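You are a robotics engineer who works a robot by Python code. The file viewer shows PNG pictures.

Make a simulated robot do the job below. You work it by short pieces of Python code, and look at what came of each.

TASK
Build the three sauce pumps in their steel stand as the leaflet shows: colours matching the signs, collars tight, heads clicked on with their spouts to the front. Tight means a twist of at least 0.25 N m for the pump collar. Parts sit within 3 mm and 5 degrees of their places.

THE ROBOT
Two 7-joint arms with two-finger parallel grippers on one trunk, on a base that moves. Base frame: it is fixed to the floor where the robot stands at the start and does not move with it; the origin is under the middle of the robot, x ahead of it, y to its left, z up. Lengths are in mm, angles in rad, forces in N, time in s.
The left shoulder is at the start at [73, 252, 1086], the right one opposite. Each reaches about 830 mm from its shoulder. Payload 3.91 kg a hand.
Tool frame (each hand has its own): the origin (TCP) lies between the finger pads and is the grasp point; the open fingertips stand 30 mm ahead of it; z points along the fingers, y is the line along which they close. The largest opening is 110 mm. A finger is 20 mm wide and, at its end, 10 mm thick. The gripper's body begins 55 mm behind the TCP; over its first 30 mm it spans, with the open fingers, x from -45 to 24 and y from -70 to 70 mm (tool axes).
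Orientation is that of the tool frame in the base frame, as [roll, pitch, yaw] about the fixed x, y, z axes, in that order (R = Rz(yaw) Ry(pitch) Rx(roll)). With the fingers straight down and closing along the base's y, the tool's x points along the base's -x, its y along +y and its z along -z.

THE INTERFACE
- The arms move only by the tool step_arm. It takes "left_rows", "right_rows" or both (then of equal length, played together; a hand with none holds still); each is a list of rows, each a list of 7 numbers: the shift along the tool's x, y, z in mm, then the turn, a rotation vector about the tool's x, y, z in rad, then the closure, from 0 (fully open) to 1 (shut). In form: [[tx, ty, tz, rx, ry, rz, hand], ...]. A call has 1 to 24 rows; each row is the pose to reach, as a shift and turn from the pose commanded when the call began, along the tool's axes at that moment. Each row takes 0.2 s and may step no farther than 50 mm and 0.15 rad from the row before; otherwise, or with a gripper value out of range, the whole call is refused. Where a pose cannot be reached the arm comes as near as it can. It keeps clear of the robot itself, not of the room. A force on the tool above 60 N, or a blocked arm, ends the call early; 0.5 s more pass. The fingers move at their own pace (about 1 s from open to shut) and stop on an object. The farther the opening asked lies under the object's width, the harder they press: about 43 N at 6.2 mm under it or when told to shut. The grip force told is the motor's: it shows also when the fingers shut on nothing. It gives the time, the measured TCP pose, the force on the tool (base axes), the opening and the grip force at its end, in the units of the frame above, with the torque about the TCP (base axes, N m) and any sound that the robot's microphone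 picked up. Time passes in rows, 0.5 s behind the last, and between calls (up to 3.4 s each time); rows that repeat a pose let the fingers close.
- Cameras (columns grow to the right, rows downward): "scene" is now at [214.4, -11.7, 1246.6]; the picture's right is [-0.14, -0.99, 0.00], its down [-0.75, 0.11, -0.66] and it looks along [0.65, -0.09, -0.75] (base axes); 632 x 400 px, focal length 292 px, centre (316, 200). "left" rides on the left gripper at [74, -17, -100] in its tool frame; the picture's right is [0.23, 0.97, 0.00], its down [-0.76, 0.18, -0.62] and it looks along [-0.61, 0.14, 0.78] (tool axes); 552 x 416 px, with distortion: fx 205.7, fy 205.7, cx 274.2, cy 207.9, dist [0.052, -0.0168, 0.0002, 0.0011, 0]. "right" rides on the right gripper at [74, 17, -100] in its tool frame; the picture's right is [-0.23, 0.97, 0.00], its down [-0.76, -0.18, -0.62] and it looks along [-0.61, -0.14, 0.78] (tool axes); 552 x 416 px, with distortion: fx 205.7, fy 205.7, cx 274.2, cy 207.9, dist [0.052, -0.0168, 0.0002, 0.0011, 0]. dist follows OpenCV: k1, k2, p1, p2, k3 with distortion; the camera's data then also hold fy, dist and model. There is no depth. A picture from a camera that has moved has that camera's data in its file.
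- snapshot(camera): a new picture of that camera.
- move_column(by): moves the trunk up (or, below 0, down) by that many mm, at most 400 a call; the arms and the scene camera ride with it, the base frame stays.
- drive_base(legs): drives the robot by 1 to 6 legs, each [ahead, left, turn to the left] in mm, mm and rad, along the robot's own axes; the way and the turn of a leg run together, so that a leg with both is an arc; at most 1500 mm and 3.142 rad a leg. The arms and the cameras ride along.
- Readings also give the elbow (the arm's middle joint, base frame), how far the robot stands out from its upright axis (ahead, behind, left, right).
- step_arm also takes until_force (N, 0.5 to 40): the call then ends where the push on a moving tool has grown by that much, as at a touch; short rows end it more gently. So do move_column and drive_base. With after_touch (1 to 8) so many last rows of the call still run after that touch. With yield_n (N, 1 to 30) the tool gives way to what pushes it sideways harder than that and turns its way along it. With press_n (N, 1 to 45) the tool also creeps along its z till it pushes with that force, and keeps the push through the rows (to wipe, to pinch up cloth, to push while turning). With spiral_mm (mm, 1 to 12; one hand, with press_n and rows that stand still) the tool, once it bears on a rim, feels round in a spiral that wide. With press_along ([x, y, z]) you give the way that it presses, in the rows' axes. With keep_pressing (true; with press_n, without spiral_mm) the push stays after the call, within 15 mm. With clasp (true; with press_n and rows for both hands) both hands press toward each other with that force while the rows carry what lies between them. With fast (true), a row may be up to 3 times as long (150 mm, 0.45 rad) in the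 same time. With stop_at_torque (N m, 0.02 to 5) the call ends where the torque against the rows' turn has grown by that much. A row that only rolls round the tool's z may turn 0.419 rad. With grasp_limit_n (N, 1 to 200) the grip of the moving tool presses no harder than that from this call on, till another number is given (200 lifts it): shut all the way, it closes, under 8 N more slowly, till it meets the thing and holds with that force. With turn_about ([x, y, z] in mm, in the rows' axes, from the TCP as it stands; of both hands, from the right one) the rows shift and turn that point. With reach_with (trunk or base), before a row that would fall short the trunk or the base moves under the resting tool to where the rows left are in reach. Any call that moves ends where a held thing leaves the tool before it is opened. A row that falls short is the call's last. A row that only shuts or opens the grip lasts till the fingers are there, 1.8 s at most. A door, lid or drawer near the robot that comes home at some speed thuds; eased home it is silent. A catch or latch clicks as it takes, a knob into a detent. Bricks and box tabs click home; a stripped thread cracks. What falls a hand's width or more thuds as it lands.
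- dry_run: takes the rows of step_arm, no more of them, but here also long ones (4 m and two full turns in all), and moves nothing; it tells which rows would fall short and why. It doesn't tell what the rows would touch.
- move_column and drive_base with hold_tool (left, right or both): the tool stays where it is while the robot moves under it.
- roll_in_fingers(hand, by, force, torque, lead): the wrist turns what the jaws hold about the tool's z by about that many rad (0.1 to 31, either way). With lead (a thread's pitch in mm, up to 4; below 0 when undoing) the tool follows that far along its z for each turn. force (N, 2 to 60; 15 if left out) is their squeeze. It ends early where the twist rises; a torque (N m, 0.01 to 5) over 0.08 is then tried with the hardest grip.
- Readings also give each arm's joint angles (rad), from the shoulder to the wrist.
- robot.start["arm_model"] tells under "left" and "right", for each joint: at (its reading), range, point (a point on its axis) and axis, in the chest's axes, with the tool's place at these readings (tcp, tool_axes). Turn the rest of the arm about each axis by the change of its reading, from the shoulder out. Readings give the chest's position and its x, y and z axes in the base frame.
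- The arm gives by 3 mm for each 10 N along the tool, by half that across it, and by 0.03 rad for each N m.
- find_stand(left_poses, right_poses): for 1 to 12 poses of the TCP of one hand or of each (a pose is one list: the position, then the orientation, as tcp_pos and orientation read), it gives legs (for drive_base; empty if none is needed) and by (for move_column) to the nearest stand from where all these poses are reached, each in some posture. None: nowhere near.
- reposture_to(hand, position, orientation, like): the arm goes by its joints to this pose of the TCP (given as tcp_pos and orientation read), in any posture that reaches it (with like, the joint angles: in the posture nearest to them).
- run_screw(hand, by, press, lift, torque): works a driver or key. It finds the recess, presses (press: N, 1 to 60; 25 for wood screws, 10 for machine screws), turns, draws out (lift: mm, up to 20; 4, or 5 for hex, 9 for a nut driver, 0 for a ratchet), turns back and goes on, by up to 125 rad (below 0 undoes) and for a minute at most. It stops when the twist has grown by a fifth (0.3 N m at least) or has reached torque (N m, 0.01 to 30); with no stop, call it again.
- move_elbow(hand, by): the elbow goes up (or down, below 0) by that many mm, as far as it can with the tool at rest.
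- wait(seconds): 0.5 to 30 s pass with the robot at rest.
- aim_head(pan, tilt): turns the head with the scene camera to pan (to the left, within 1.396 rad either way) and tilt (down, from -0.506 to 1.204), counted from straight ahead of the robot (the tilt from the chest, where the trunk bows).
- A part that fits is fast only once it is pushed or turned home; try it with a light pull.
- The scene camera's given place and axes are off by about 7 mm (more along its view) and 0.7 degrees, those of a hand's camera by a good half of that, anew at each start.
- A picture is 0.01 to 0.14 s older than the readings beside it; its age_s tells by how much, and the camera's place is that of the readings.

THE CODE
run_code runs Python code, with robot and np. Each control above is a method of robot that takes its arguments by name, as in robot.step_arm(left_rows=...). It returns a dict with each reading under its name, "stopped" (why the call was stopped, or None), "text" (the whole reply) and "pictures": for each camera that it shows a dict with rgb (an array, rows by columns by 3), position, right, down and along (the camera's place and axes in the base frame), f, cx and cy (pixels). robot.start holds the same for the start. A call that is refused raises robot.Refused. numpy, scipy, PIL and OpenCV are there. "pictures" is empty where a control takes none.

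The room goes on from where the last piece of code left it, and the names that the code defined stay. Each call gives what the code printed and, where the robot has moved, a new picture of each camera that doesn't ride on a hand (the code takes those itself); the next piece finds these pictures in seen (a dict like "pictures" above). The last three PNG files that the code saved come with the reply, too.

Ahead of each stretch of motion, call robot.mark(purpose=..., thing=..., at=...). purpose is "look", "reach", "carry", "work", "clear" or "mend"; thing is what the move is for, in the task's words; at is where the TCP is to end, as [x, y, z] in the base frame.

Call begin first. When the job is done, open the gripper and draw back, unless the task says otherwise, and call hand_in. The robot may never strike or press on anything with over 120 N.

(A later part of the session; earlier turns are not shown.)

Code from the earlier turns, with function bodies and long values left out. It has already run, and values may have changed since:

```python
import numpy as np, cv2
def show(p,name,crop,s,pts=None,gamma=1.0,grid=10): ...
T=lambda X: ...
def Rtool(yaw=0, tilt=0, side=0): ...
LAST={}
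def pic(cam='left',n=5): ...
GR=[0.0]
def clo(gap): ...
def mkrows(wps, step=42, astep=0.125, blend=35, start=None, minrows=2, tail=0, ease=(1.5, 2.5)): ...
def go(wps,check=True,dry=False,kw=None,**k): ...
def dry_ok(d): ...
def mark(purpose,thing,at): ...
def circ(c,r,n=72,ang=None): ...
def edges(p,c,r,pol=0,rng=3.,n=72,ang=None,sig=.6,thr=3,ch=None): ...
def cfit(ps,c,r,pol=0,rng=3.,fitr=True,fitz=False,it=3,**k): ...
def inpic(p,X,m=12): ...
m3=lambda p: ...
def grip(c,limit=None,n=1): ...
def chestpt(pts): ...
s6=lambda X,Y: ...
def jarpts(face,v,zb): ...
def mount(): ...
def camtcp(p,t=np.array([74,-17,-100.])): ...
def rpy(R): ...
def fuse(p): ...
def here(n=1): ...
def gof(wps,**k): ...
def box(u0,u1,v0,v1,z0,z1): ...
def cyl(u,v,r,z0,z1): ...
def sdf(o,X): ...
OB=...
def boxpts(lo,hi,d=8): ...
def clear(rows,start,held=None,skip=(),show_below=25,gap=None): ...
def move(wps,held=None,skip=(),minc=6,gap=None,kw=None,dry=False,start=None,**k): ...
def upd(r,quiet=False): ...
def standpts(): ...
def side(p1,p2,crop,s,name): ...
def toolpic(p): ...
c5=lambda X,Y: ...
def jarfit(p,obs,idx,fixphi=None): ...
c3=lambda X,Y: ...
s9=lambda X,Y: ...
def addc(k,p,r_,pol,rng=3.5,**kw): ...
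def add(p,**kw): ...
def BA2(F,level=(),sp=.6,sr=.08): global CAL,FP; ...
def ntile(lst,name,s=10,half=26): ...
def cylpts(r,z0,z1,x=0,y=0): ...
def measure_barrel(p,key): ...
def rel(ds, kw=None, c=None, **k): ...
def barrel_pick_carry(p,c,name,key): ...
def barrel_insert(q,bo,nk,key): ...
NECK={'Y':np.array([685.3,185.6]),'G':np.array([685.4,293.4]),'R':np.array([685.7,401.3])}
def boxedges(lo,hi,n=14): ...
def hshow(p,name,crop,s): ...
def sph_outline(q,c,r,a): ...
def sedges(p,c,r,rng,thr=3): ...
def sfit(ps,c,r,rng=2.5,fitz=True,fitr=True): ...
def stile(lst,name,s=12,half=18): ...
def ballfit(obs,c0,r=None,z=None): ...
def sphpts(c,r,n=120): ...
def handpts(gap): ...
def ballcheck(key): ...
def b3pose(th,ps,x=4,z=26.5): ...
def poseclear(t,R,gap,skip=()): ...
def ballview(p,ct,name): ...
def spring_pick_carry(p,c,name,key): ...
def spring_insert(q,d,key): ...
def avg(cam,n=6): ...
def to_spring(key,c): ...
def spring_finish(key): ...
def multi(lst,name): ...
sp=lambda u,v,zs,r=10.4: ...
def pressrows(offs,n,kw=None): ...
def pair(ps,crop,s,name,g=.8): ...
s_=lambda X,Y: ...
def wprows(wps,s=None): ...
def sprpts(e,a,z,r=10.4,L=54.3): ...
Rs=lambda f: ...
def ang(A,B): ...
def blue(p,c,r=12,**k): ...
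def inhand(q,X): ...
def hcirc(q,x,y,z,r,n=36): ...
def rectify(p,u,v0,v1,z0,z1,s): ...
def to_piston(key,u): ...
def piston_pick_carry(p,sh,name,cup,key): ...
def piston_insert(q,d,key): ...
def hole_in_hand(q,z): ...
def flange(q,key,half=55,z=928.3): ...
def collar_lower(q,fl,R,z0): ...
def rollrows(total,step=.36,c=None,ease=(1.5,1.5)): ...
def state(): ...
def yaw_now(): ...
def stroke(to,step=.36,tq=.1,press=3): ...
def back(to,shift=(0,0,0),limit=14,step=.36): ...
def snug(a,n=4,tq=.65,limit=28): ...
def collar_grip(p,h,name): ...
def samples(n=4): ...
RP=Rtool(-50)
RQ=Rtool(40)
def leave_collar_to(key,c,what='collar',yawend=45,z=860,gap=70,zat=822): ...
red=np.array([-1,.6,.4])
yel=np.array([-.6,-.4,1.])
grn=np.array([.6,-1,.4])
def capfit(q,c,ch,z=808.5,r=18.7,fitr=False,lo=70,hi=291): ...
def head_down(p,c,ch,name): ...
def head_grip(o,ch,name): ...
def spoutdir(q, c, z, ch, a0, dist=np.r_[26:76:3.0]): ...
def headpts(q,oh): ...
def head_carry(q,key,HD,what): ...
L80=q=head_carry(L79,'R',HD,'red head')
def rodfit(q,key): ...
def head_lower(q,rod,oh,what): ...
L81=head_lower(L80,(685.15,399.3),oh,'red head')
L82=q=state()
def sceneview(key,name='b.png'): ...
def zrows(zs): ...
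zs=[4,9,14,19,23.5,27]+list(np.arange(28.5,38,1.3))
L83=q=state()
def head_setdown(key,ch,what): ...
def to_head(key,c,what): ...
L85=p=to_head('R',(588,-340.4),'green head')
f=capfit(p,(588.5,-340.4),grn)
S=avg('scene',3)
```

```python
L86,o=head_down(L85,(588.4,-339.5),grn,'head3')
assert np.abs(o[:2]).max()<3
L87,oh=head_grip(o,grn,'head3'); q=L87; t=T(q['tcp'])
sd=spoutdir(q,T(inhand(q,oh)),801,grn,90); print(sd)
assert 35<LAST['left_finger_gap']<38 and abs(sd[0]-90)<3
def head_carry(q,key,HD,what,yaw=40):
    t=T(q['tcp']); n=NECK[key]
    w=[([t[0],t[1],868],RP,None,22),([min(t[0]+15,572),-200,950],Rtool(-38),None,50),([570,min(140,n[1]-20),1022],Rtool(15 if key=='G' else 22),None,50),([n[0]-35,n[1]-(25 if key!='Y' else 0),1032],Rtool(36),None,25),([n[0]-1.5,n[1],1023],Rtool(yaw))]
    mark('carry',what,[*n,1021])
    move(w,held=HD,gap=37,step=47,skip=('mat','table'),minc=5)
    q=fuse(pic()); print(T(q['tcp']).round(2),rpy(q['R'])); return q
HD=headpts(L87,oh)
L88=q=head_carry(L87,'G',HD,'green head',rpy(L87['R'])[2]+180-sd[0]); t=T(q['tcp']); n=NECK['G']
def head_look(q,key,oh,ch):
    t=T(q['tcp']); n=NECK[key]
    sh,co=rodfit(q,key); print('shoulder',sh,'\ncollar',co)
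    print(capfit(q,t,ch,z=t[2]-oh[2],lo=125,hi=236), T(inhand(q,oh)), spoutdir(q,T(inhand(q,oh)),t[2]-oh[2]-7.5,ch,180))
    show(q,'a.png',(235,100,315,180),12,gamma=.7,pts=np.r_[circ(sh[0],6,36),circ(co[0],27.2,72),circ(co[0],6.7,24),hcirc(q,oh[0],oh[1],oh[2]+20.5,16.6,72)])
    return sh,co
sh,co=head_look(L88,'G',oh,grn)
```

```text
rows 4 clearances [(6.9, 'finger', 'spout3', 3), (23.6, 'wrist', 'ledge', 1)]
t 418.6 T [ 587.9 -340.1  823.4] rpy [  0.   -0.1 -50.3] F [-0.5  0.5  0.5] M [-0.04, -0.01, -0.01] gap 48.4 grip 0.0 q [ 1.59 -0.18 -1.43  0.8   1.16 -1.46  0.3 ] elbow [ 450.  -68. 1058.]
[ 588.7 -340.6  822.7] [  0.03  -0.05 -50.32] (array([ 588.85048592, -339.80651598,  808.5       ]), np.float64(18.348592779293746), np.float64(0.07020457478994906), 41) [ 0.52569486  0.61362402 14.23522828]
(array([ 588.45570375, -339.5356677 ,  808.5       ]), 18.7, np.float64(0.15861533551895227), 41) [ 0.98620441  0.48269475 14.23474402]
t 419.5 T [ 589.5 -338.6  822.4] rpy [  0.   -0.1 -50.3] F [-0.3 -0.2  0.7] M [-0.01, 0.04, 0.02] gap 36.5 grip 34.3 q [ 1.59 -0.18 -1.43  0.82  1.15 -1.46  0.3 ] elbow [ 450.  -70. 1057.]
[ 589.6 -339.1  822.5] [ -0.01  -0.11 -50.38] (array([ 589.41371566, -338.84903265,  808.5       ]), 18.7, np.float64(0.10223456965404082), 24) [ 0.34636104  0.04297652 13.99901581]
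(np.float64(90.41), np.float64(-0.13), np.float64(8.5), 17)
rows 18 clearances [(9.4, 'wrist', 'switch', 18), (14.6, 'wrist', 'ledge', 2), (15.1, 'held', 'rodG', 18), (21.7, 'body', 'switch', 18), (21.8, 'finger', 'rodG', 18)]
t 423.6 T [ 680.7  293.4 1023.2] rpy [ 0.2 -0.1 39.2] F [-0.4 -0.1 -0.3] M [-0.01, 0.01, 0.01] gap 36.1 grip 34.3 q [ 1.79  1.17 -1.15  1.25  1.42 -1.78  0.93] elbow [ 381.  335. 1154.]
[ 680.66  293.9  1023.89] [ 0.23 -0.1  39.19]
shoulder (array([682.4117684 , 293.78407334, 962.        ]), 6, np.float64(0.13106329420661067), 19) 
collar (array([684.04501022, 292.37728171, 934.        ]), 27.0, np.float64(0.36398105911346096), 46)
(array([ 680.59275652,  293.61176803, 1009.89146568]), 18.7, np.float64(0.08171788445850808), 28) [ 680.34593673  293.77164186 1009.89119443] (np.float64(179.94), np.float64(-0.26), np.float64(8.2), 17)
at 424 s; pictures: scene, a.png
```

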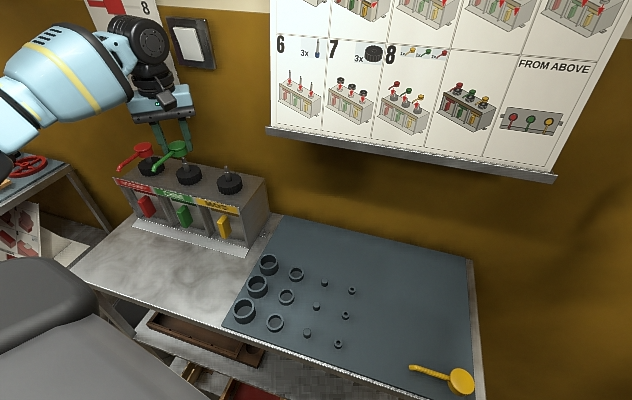

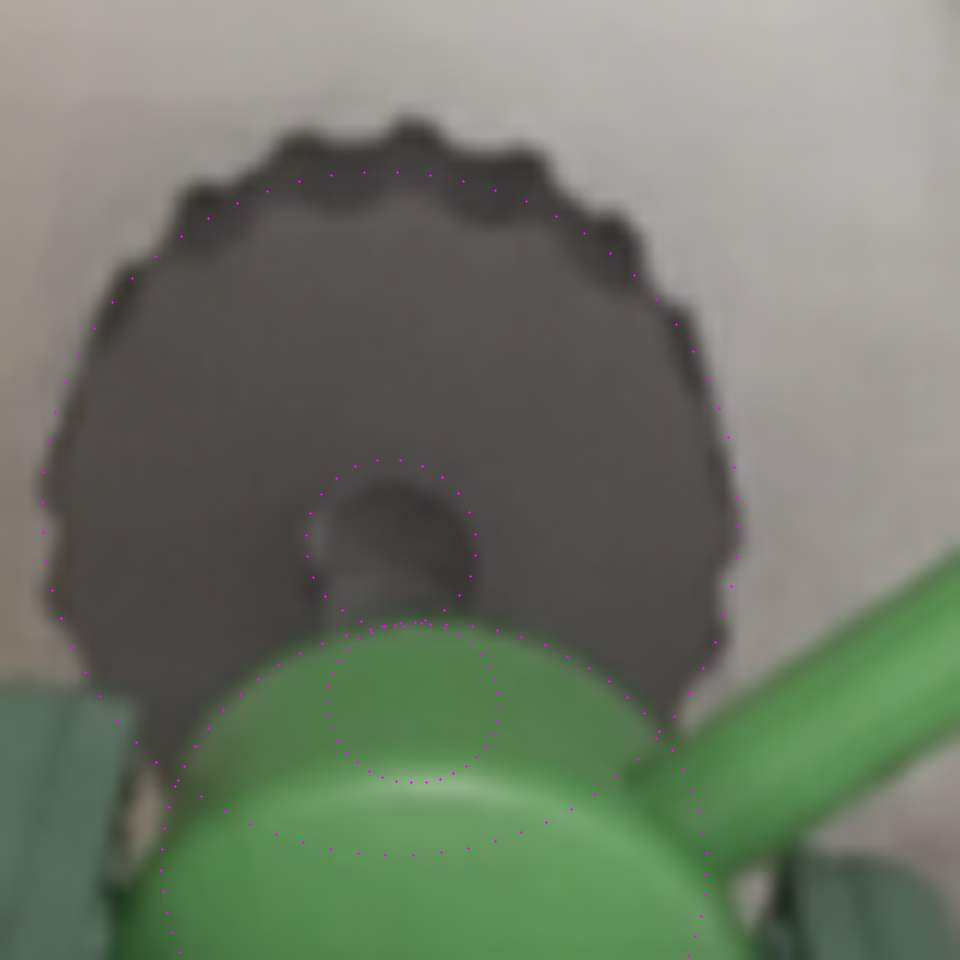

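```python
q=L88; a0=np.degrees(np.arctan2(*(T(q['position'])[:2]-np.array(NECK['G']))[::-1]))
print(cfit(q,[685.3,293.4,934],6.7,1,rng=2,fitr=False,ang=a0+np.r_[-50:51:4],thr=1))
L89=head_lower(L88,(684.7,294.1),oh,'green head')
```

```text
(array([684.86627605, 293.92613187, 934.        ]), 6.7, np.float64(0.15889019339577787), 26)
d [4.3805379  0.24061219]
t 425.6 T [ 686.5  293.1 1010. ] rpy [ 0.2 -0.1 39.2] F [ 0.4 -0.3 -0.9] M [0.01, -0.01, 0.01] gap 36.1 grip 34.3 q [ 1.77  1.16 -1.15  1.23  1.41 -1.76  0.92] elbow [ 383.  334. 1149.]
   > stopped in row 8 (left hand): the force on the tool changed by as much as was asked; the commanded pose now lies on the row's line, as far along as the tool got
TCP [ 686.69  293.54 1010.26] [ 0.23 -0.15 39.16]
at 426 s; pictures: scene, a.png, b.png
```

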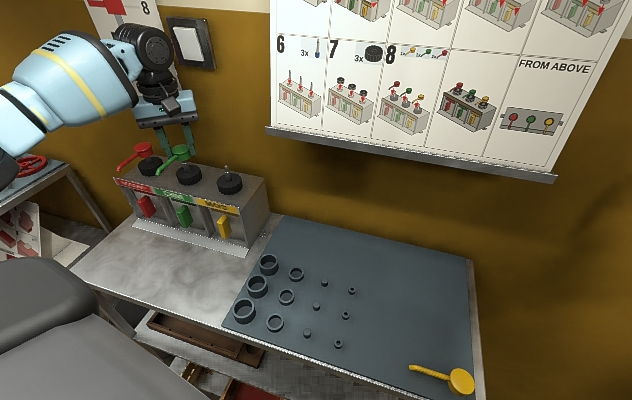

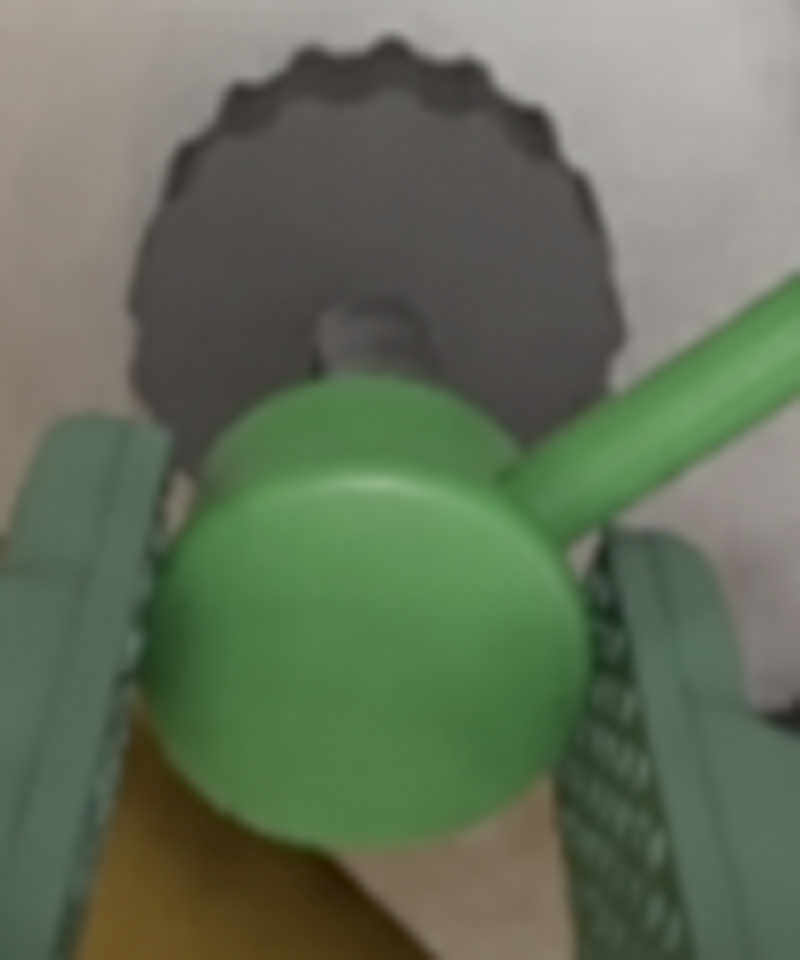

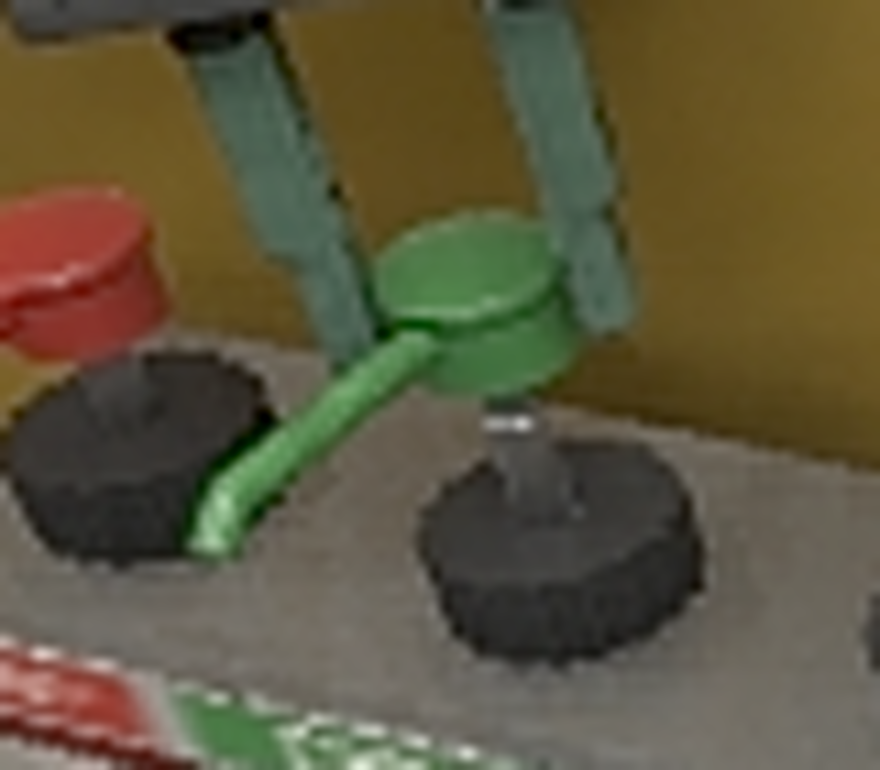

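```python
q=L89; t=T(q['tcp']); a0=np.degrees(np.arctan2(*(T(q['position'])[:2]-np.array(NECK['G']))[::-1]))
h_=cfit(q,[685.3,293.4,934],6.7,1,rng=3,fitr=False,ang=a0+np.r_[-50:51:4],thr=1); print(h_)
# outline of the collar's foot, same model in all pictures
def footfit(q,key):
    a0=np.degrees(np.arctan2(*(T(q['position'])[:2]-np.array(NECK[key]))[::-1]))
    return cfit(q,[*NECK[key],913],26.6,1,rng=3.5,fitr=False,ang=a0+np.r_[-67.5:67.6:1.5])
for P,k,o_ in ((L80,'R',(-.75,.3)),(L81,'R',(-.75,.3)),(L82,'R',(-.75,.3)),(L88,'G',oh),(L89,'G',oh)):
    f=footfit(P,k); hb=T(inhand(P,[o_[0],o_[1],34.6])); print(k,f[0].round(2),round(f[2],2),'head',hb.round(2),'collar-head',(f[0]-hb)[:2].round(2))
show(q,'a.png',(235,100,315,180),12,gamma=.7,pts=np.r_[circ(f[0],26.6,72),circ([*f[0][:2],934],6.7,24),circ([*f[0][:2],934],27.4,72),hcirc(q,oh[0],oh[1],oh[2]+20.5,16.6,72)])
```

```text
(array([685.43306713, 293.14146236, 934.        ]), 6.7, np.float64(0.06787204936556612), 18)
R [685.37 400.5  913.  ] 0.52 head [688.64 401.73 982.42] collar-head [-3.27 -1.23]
R [685.98 400.85 913.  ] 0.55 head [685.35 399.4  969.03] collar-head [0.63 1.45]
R [685.25 400.62 913.  ] 0.55 head [684.99 399.42 962.15] collar-head [0.26 1.21]
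G [685.22 293.36 913.  ] 0.59 head [680.32 293.86 989.29] collar-head [ 4.9 -0.5]
G [685.94 292.8  913.  ] 0.55 head [686.38 293.52 975.66] collar-head [-0.44 -0.72]
at 426 s; pictures: a.png
```

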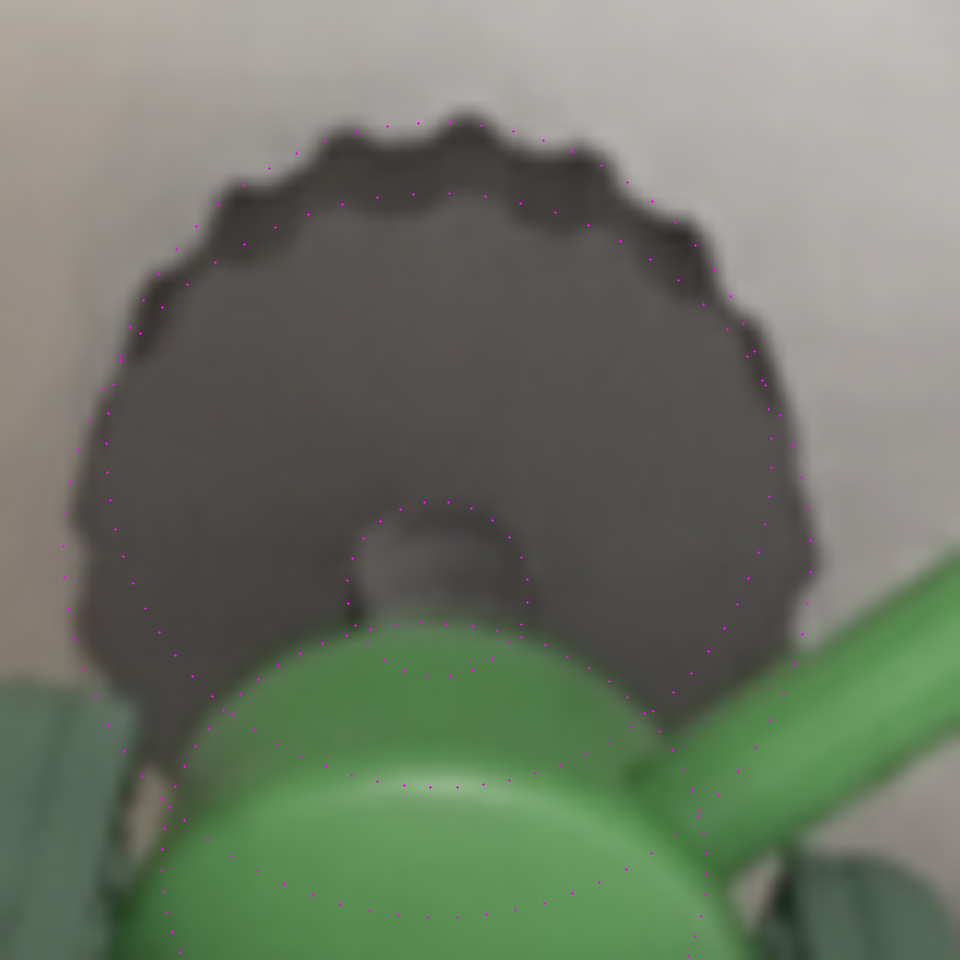

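```python
mark('carry','green head',[685.2,293.8,997])
r=rel([(-1.5,.35,0.6,.3),(-1.5,.35,-16)],kw=dict(until_force=4),step=2.5,ease=(2,1))
L90=q=state(); t=T(q['tcp'])
f=footfit(q,'G'); hb=T(inhand(q,[oh[0],oh[1],34.6])); print('collar-head',(f[0]-hb)[:2].round(2))
show(q,'a.png',(225,105,325,225),8,gamma=.7); S=sceneview('G')
```

```text
t 427.5 T [ 684.9  292.8 1003.7] rpy [ 0.2 -0.1 39.2] F [ 0.5  0.2 -0.5] M [0.01, -0.03, 0.02] gap 36.1 grip 33.6 q [ 1.75  1.16 -1.14  1.24  1.41 -1.74  0.92] elbow [ 381.  335. 1148.]
   > stopped in row 7 (left hand): the force on the tool changed by as much as was asked; the commanded pose now lies on the row's line, as far along as the tool got
TCP [ 684.76  292.94 1003.55] [ 0.24 -0.14 39.16]
collar-head [ 1.34 -0.65]
at 427 s; pictures: scene, a.png, b.png
```

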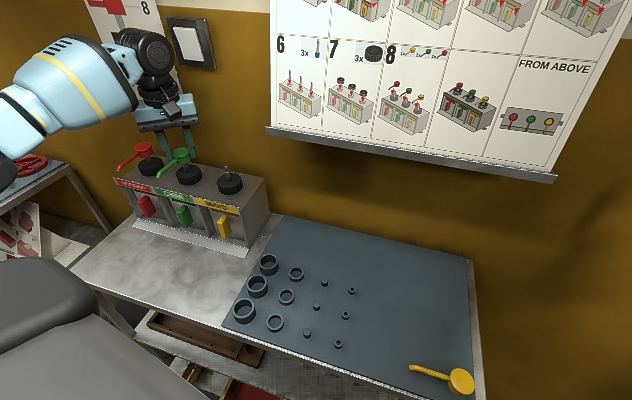

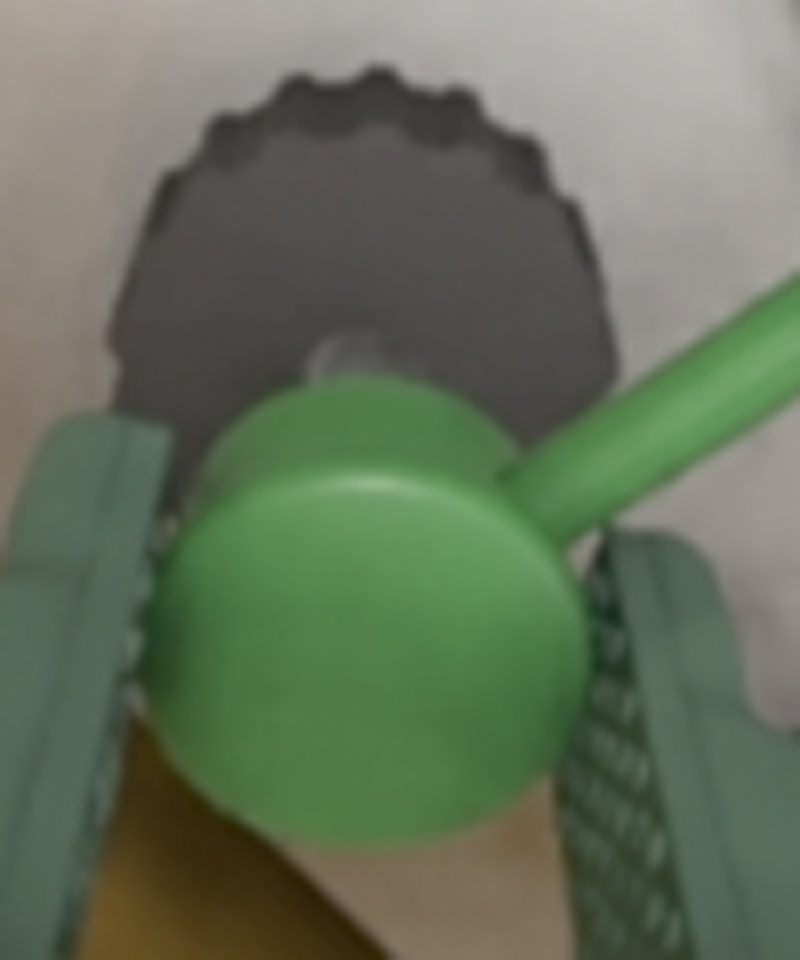

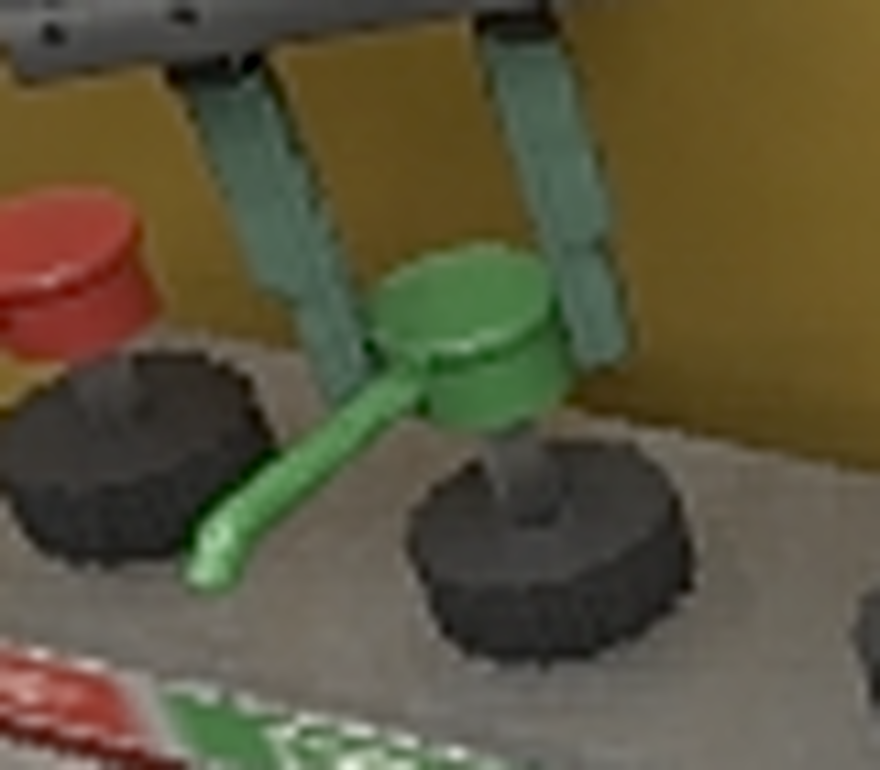

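```python
def head_press_pull(key,what,side=(0,0)):
    t=T(here()[0]); mark('work',what,[t[0],t[1],996.5])
    r=rel([(side[0],side[1],-12)],kw=dict(until_force=18),step=1.8,ease=(1,1)); q=state()
    if 'snap' not in r['text']:
        show(q,'a.png',(225,105,325,225),8,gamma=.7); sceneview(key); return False
    mark('work',what,[t[0],t[1],1024])
    r=upd(robot.step_arm(left_rows=zrows([4,9,14,19,23.5,27]+list(np.arange(28.5,38,1.3))),until_force=3))
    q=state(); show(q,'a.png',(225,95,325,225),8,gamma=.7); sceneview(key,'c.png')
    return bool(r['stopped']) and 1021<T(q['tcp'])[2]<1027
ok=head_press_pull('G','green head',(0.5,-0.2)); print(ok)
if ok: L91=head_setdown('G',grn,'green head')
```

```text
t 429.3 T [684.9 291.9 996.9] rpy [ 0.  -0.2 39.2] F [ 0.4 -0.5  7.4] M [-0.02, 0.0, 0.0] gap 36.1 grip 34.1 q [ 1.73  1.16 -1.14  1.24  1.41 -1.72  0.92] elbow [ 381.  338. 1144.]
   > heard: snap
TCP [685.07 292.22 997.21] [ 0.03 -0.21 39.25]
t 432.2 T [ 685.8  292.8 1023.5] rpy [ 0.2 -0.1 39.2] F [-0.7  0.1 -0.3] M [0.01, -0.04, -0.01] gap 36.1 grip 33.6 q [ 1.78  1.16 -1.12  1.23  1.4  -1.79  0.92] elbow [ 386.  335. 1149.]
   > stopped in row 12 (left hand): the force on the tool changed by as much as was asked; the commanded pose now lies on the row's line, as far along as the tool got
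TCP [ 686.03  292.92 1023.21] [ 0.15 -0.06 39.2 ]
True
t 434.5 T [685.2 293.  996.5] rpy [ 0.2 -0.1 39.2] F [ 0.1 -0.2  0.5] M [0.02, 0.02, -0.01] gap 36.1 grip 34.6 q [ 1.72  1.16 -1.12  1.24  1.4  -1.74  0.92] elbow [ 383.  337. 1143.]
   > stopped in row 9 (left hand): the force on the tool changed by as much as was asked; the commanded pose now lies on the row's line, as far along as the tool got
t 435.1 T [685.1 293.  996.5] rpy [ 0.2 -0.1 39.2] F [ 0.5  0.3 -0.2] M [-0.03, 0.01, -0.01] gap 50.4 grip 0.1 q [ 1.72  1.16 -1.12  1.24  1.4  -1.74  0.92] elbow [ 383.  337. 1143.]
TCP [684.83 293.1  996.59] [ 0.19 -0.07 39.27]
(array([684.10272422, 291.98638787, 982.7       ]), 18.7, np.float64(0.14265964645175852), 41) (np.float64(180.05), np.float64(-0.44), np.float64(8.2), 17)
at 435 s; pictures: scene, c.png, a.png, b.png
```

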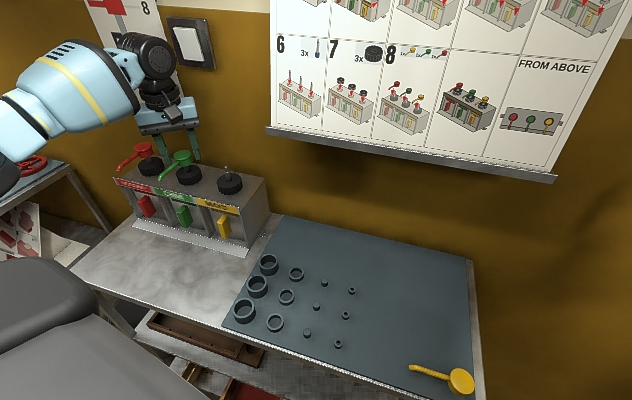

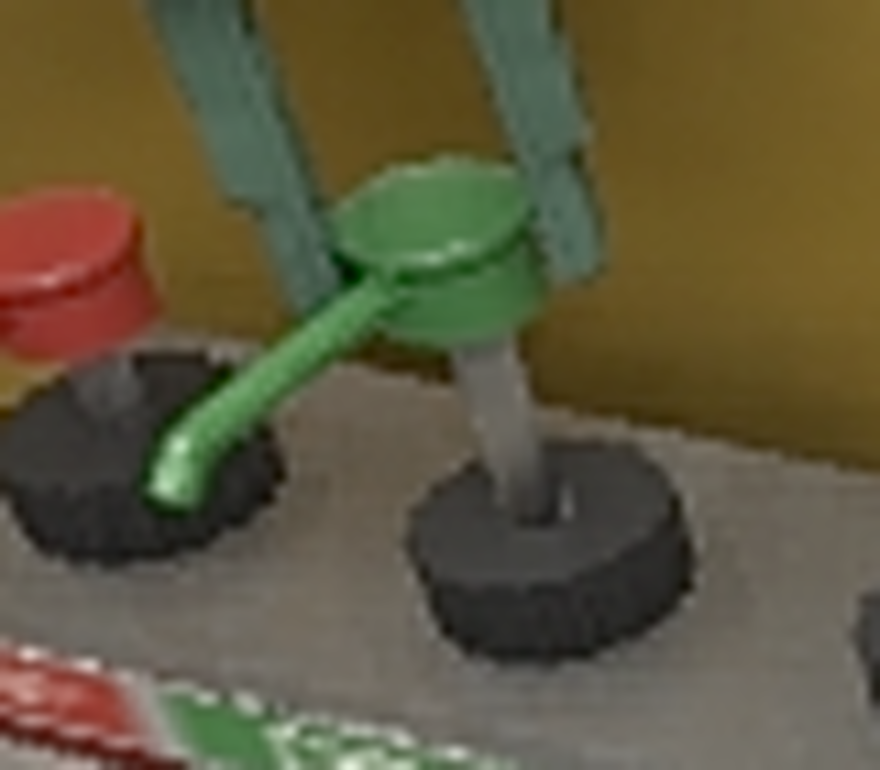

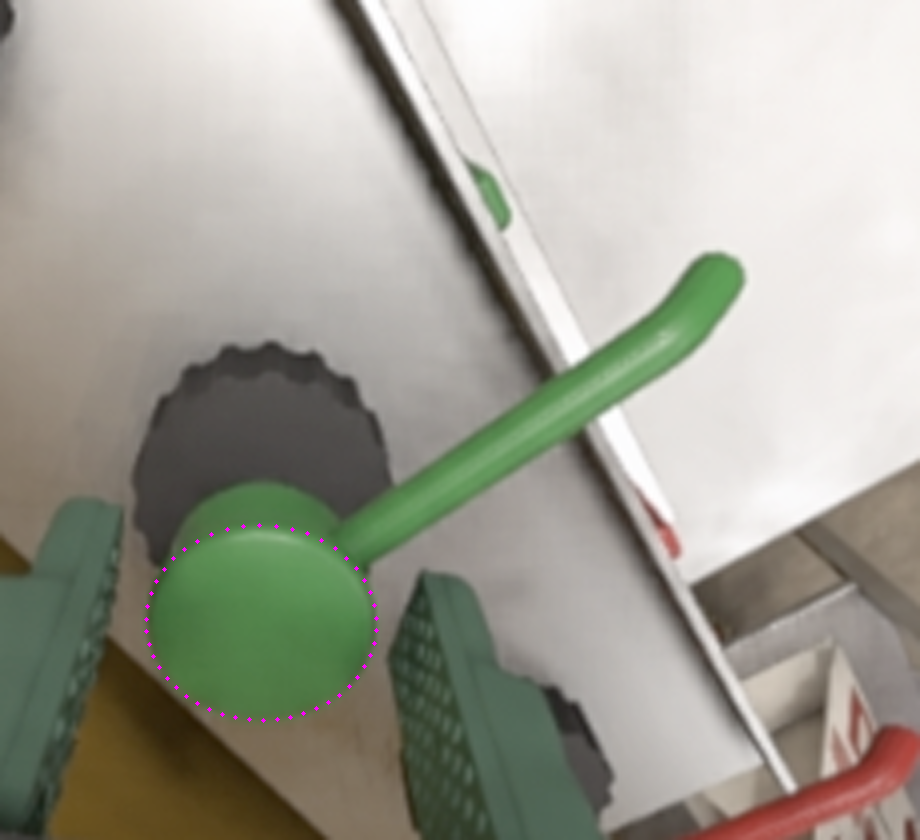

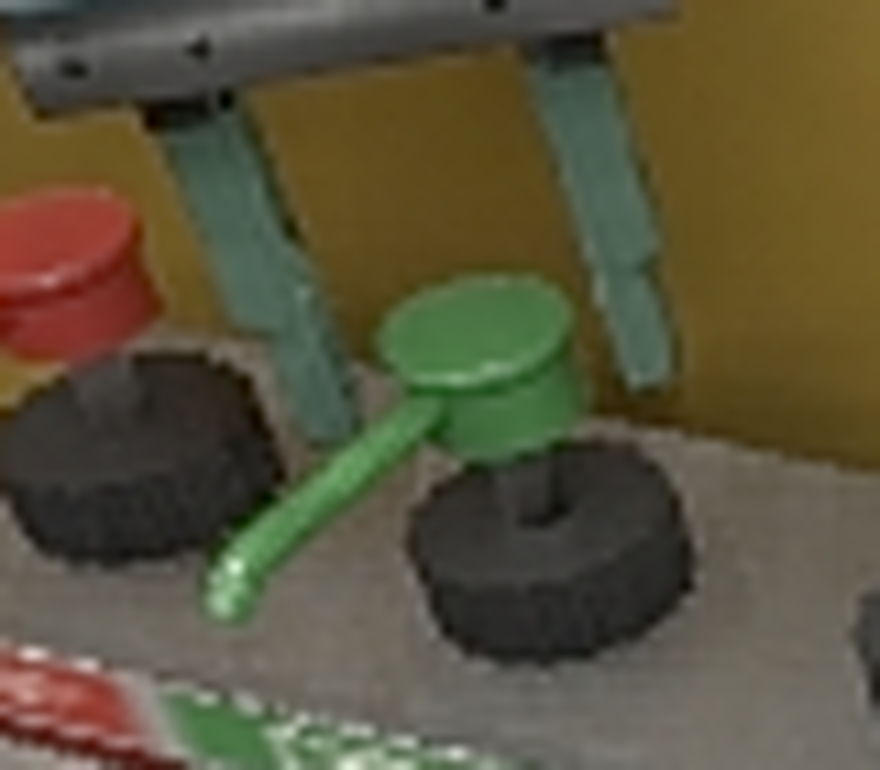

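```python
L92=p=to_head('G',(475,-340.3),'yellow head')
f=capfit(p,(474.8,-340.3),yel,fitr=True); print(f); f=capfit(p,(474.8,-340.3),yel); print(f, spoutdir(p,f[0],801,yel,90))
show(p,'a.png',(205,30,435,240),4,gamma=.7,pts=circ(f[0],18.7,48))
S=avg('scene',3); S['cam']='scene'; show(S,'b.png',(105,120,285,260),6,gamma=.8)
```

```text
rows 18 clearances [(6.3, 'finger', 'rodG', 1), (6.7, 'finger', 'spG', 2), (8.0, 'wrist', 'switch', 1), (22.1, 'finger', 'head1', 18)]
t 439.0 T [ 477.3 -339.8  860.6] rpy [ -0.2   0.  -49.8] F [-1.6 -0.4  0.6] M [0.02, -0.03, 0.01] gap 51.5 grip 0.2 q [ 1.61 -0.06 -1.49  1.39  1.19 -1.6   0.76] elbow [ 467.  -32. 1053.]
[ 477.2 -340.   861.1] [ -0.18   0.03 -49.77]
(array([ 475.04264386, -339.42289246,  808.5       ]), np.float64(18.839644941913566), np.float64(0.09687703267176279), 56)
(array([ 475.18749722, -339.52166179,  808.5       ]), 18.7, np.float64(0.10405263135948647), 56) (np.float64(90.18), np.float64(0.06), np.float64(8.6), 17)
at 439 s; pictures: scene, a.png, b.png
```

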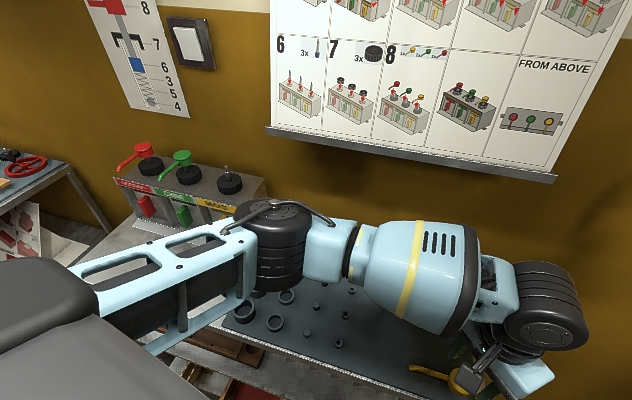

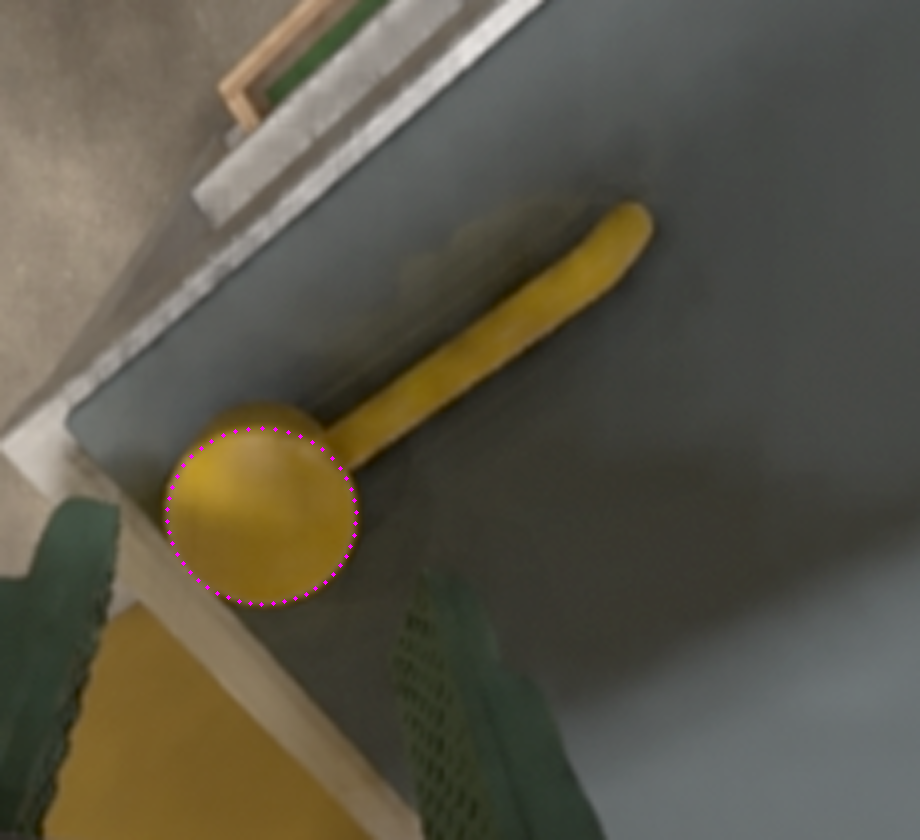

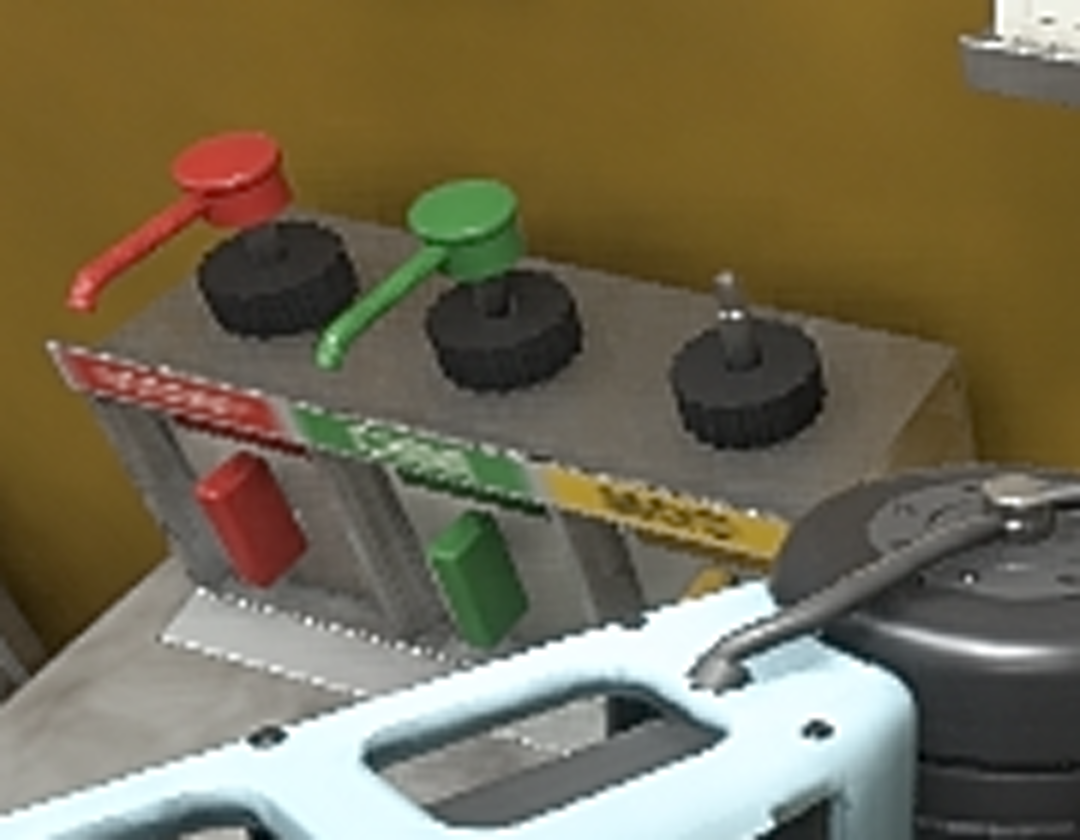

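```python
L93,o=head_down(L92,(475.1,-339.5),yel,'head1')
assert np.abs(o[:2]).max()<3
L94,oh=head_grip(o,yel,'head1'); q=L94; t=T(q['tcp'])
sd=spoutdir(q,T(inhand(q,oh)),801,yel,90); print(sd)
assert 35<LAST['left_finger_gap']<38 and abs(sd[0]-90)<3
HD=headpts(L94,oh); n=NECK['Y']; yw=rpy(L94['R'])[2]+180-sd[0]
w=[([t[0],t[1],868],RP,None,22),([495,-200,950],Rtool(-36),None,50),([565,135,1020],Rtool(24),None,50),([n[0]-35,n[1]+2,1030],Rtool(37),None,25),([n[0]+1.5,n[1]+1,1020],Rtool(yw))]
mark('carry','yellow head',[*n,1020])
move(w,held=HD,gap=37,step=47,skip=('mat','table'),minc=5)
L95=q=fuse(pic()); print(T(q['tcp']).round(2),rpy(q['R']))
sh,co=head_look(L95,'Y',oh,yel); print(footfit(q,'Y'), T(inhand(q,[oh[0],oh[1],oh[2]+20.5])))
```

```text
rows 5 clearances [(7.8, 'finger', 'spout1', 5)]
t 441.0 T [ 473.1 -341.   821.3] rpy [ -0.1  -0.1 -50. ] F [-0.6 -0.8  0.7] M [-0.03, -0.02, -0.02] gap 48.2 grip 0.0 q [ 1.56 -0.07 -1.55  1.34  1.15 -1.52  0.74] elbow [ 459.  -34. 1037.]
[ 474.  -340.7  821.8] [ -0.03  -0.11 -49.97] (array([ 474.73320119, -339.74360464,  808.5       ]), np.float64(18.33999920612414), np.float64(0.08685221063539894), 41) [ 0.31842641  1.2031871  13.27590295]
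(array([ 474.38047464, -339.41944067,  808.5       ]), 18.7, np.float64(0.11389009049494278), 41) [ 0.79350926  1.14159365 13.27499347]
t 441.8 T [ 474.3 -338.3  821. ] rpy [ -0.1  -0.1 -50. ] F [-0.1  0.1  1.2] M [0.0, 0.03, -0.01] gap 35.9 grip 33.7 q [ 1.56 -0.06 -1.55  1.35  1.15 -1.52  0.74] elbow [ 460.  -29. 1035.]
[ 473.9 -338.5  820.9] [ -0.02  -0.17 -50.02] (array([ 473.79082414, -338.22082612,  808.5       ]), 18.7, np.float64(0.09081046296290093), 28) [ 0.36758016  0.10557779 12.44849359]
(np.float64(90.65), np.float64(-0.34), np.float64(8.8), 17)
rows 18 clearances [(7.6, 'wrist', 'switch', 18), (13.4, 'held', 'rodY', 17), (19.0, 'finger', 'rodY', 17)]
t 445.8 T [ 688.   185.1 1020.2] rpy [-0.3 -0.2 39. ] F [0.1 0.6 0.1] M [0.0, -0.03, 0.02] gap 36.3 grip 35.4 q [ 1.82  1.05 -1.2   1.4   1.45 -1.78  1.21] elbow [ 415.  311. 1150.]
[ 688.84  185.56 1020.28] [-0.25 -0.18 39.03]
shoulder (array([685.13284855, 184.19597121, 962.        ]), 6, np.float64(0.04397720277242306), 23) 
collar (array([684.52754617, 184.47376528, 934.        ]), 27.0, np.float64(0.34291242587930737), 48)
(array([ 689.01833662,  185.06002479, 1007.83593168]), 18.7, np.float64(0.10838746854652902), 28) [ 688.55483882  185.39765007 1007.83450719] (np.float64(179.64), np.float64(-0.25), np.float64(8.3), 17)
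(array([685.41684394, 185.4352471 , 913.        ]), 26.6, np.float64(0.5508794876790933), 91) [688.66070391 185.36820873 987.33480169]
at 446 s; pictures: scene, a.png
```

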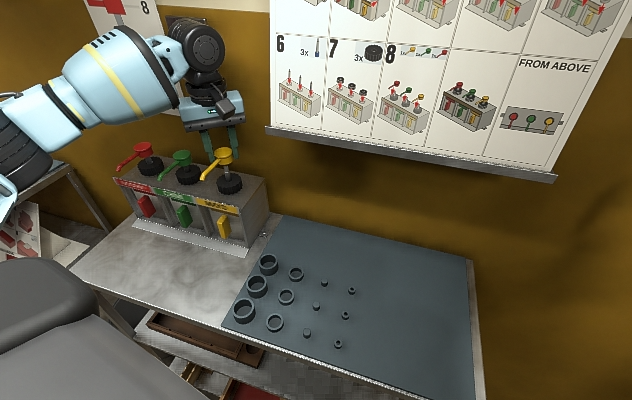

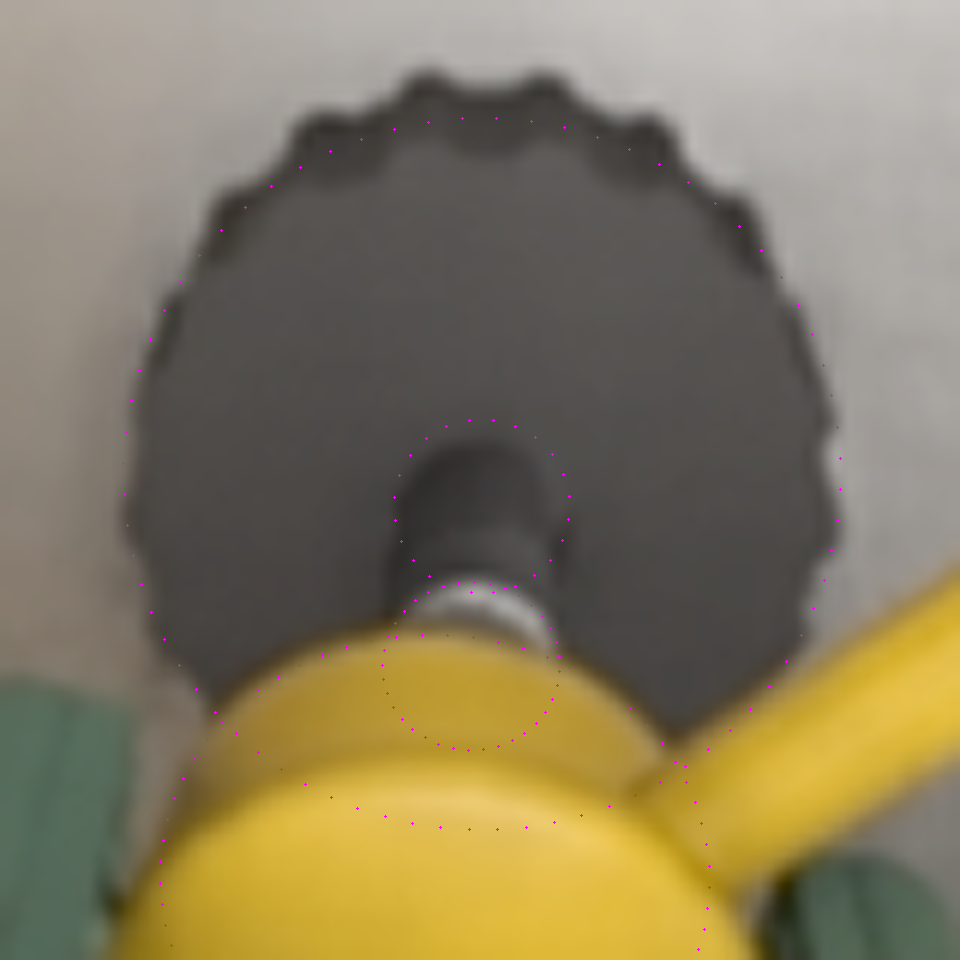

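```python
L96=q=head_lower(L95,(685.05,184.5),oh,'yellow head')
f=footfit(q,'Y'); hb=T(inhand(q,[oh[0],oh[1],33])); print('collar-head',(f[0]-hb)[:2].round(2),hb)
```

```text
d [-3.61974895 -0.86569328]
t 448.2 T [ 685.4  183.6 1003.1] rpy [-0.3 -0.2 39. ] F [-1.3  0.2 -1.1] M [0.03, -0.03, 0.01] gap 36.3 grip 35.8 q [ 1.78  1.06 -1.2   1.43  1.44 -1.74  1.22] elbow [ 408.  315. 1143.]
   > stopped in row 9 (left hand): the force on the tool changed by as much as was asked; the commanded pose now lies on the row's line, as far along as the tool got
TCP [ 685.13  183.69 1002.72] [-0.29 -0.21 39.04]
collar-head [0.95 1.24] [684.9742844  183.48410614 969.717564  ]
at 448 s; pictures: scene, a.png, b.png
```

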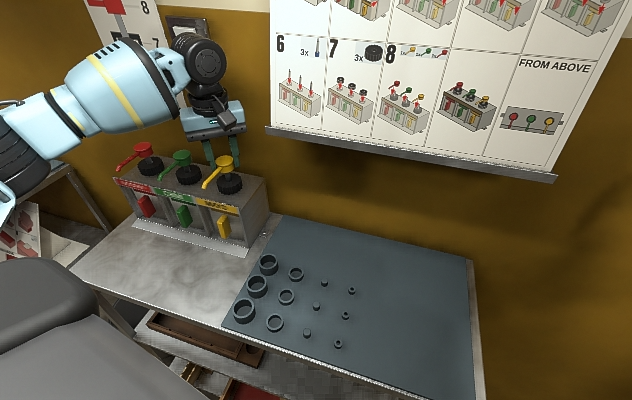

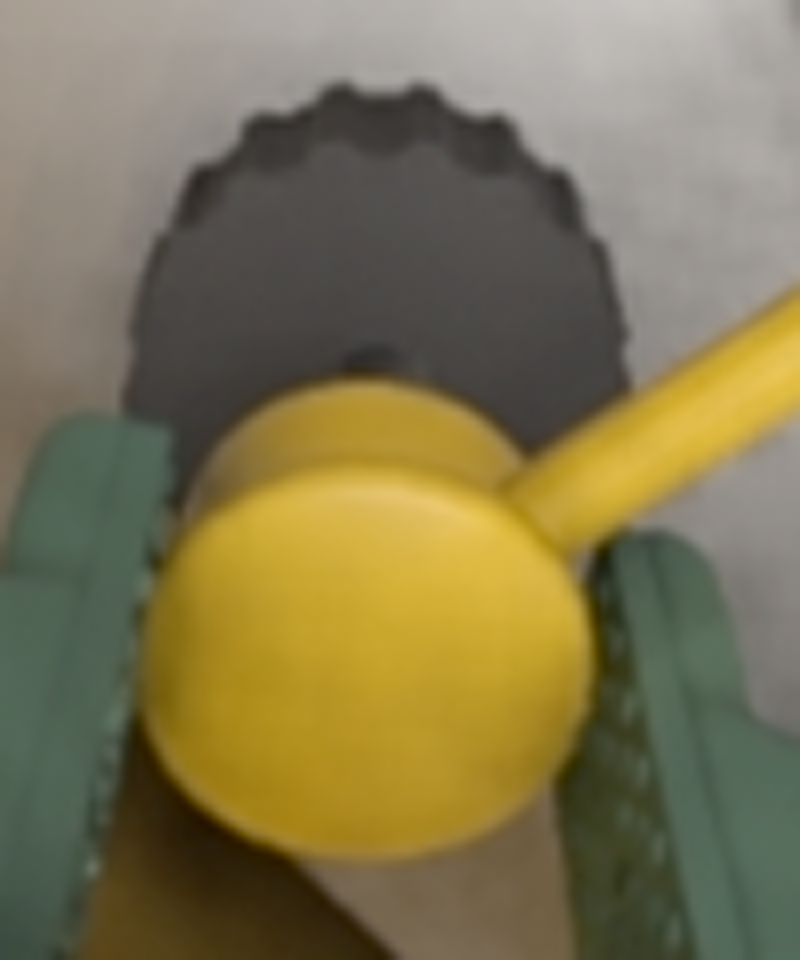

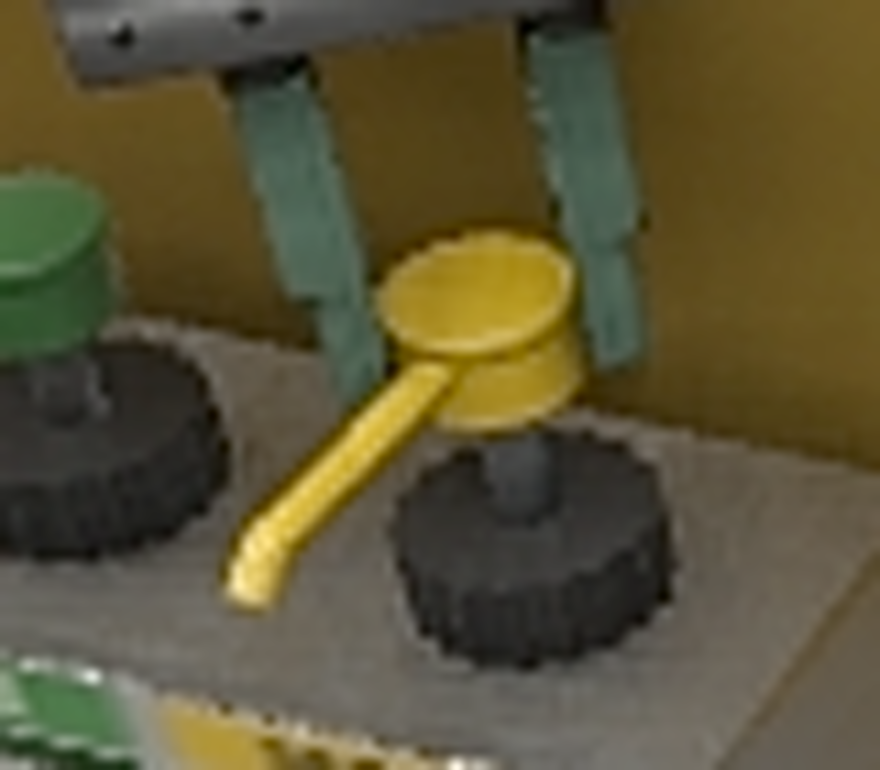

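```python
ok=head_press_pull('Y','yellow head',(0.3,0.5)); print(ok)
if ok: L97=head_setdown('Y',yel,'yellow head')
```

```text
t 450.1 T [684.7 184.5 995.4] rpy [-0.4 -0.4 39. ] F [ 0.6 -0.1  7.9] M [0.05, -0.04, 0.01] gap 36.3 grip 35.4 q [ 1.76  1.07 -1.19  1.44  1.44 -1.73  1.22] elbow [ 405.  314. 1140.]
   > heard: snap
TCP [684.26 184.66 996.01] [-0.41 -0.33 39.01]
t 452.9 T [ 684.3  182.8 1021.8] rpy [-0.4 -0.2 38.8] F [-0.4  0.3 -0.4] M [0.02, 0.05, -0.01] gap 36.3 grip 35.3 q [ 1.8   1.06 -1.17  1.43  1.44 -1.79  1.22] elbow [ 411.  312. 1146.]
   > stopped in row 12 (left hand): the force on the tool changed by as much as was asked; the commanded pose now lies on the row's line, as far along as the tool got
TCP [ 684.65  184.81 1021.66] [-0.3  -0.19 38.93]
True
t 455.1 T [685.7 185.1 996.3] rpy [-0.4 -0.2 38.8] F [ 0.2  0.3 -0.5] M [0.0, -0.02, 0.0] gap 36.3 grip 35.2 q [ 1.75  1.06 -1.18  1.44  1.43 -1.74  1.21] elbow [ 407.  314. 1139.]
   > stopped in row 8 (left hand): the force on the tool changed by as much as was asked; the commanded pose now lies on the row's line, as far along as the tool got
t 455.7 T [685.6 185.1 996.2] rpy [-0.4 -0.2 38.8] F [0.3 1.1 0.1] M [-0.03, 0.0, 0.03] gap 50.3 grip 0.0 q [ 1.75  1.06 -1.18  1.44  1.43 -1.74  1.21] elbow [ 407.  314. 1139.]
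TCP [684.99 185.51 996.34] [-0.26 -0.17 38.93]
(array([685.82276612, 185.06601984, 982.7       ]), 18.7, np.float64(0.05465906713800957), 41) (np.float64(179.06), np.float64(-0.12), np.float64(8.3), 17)
at 456 s; pictures: scene, c.png, a.png, b.png
```

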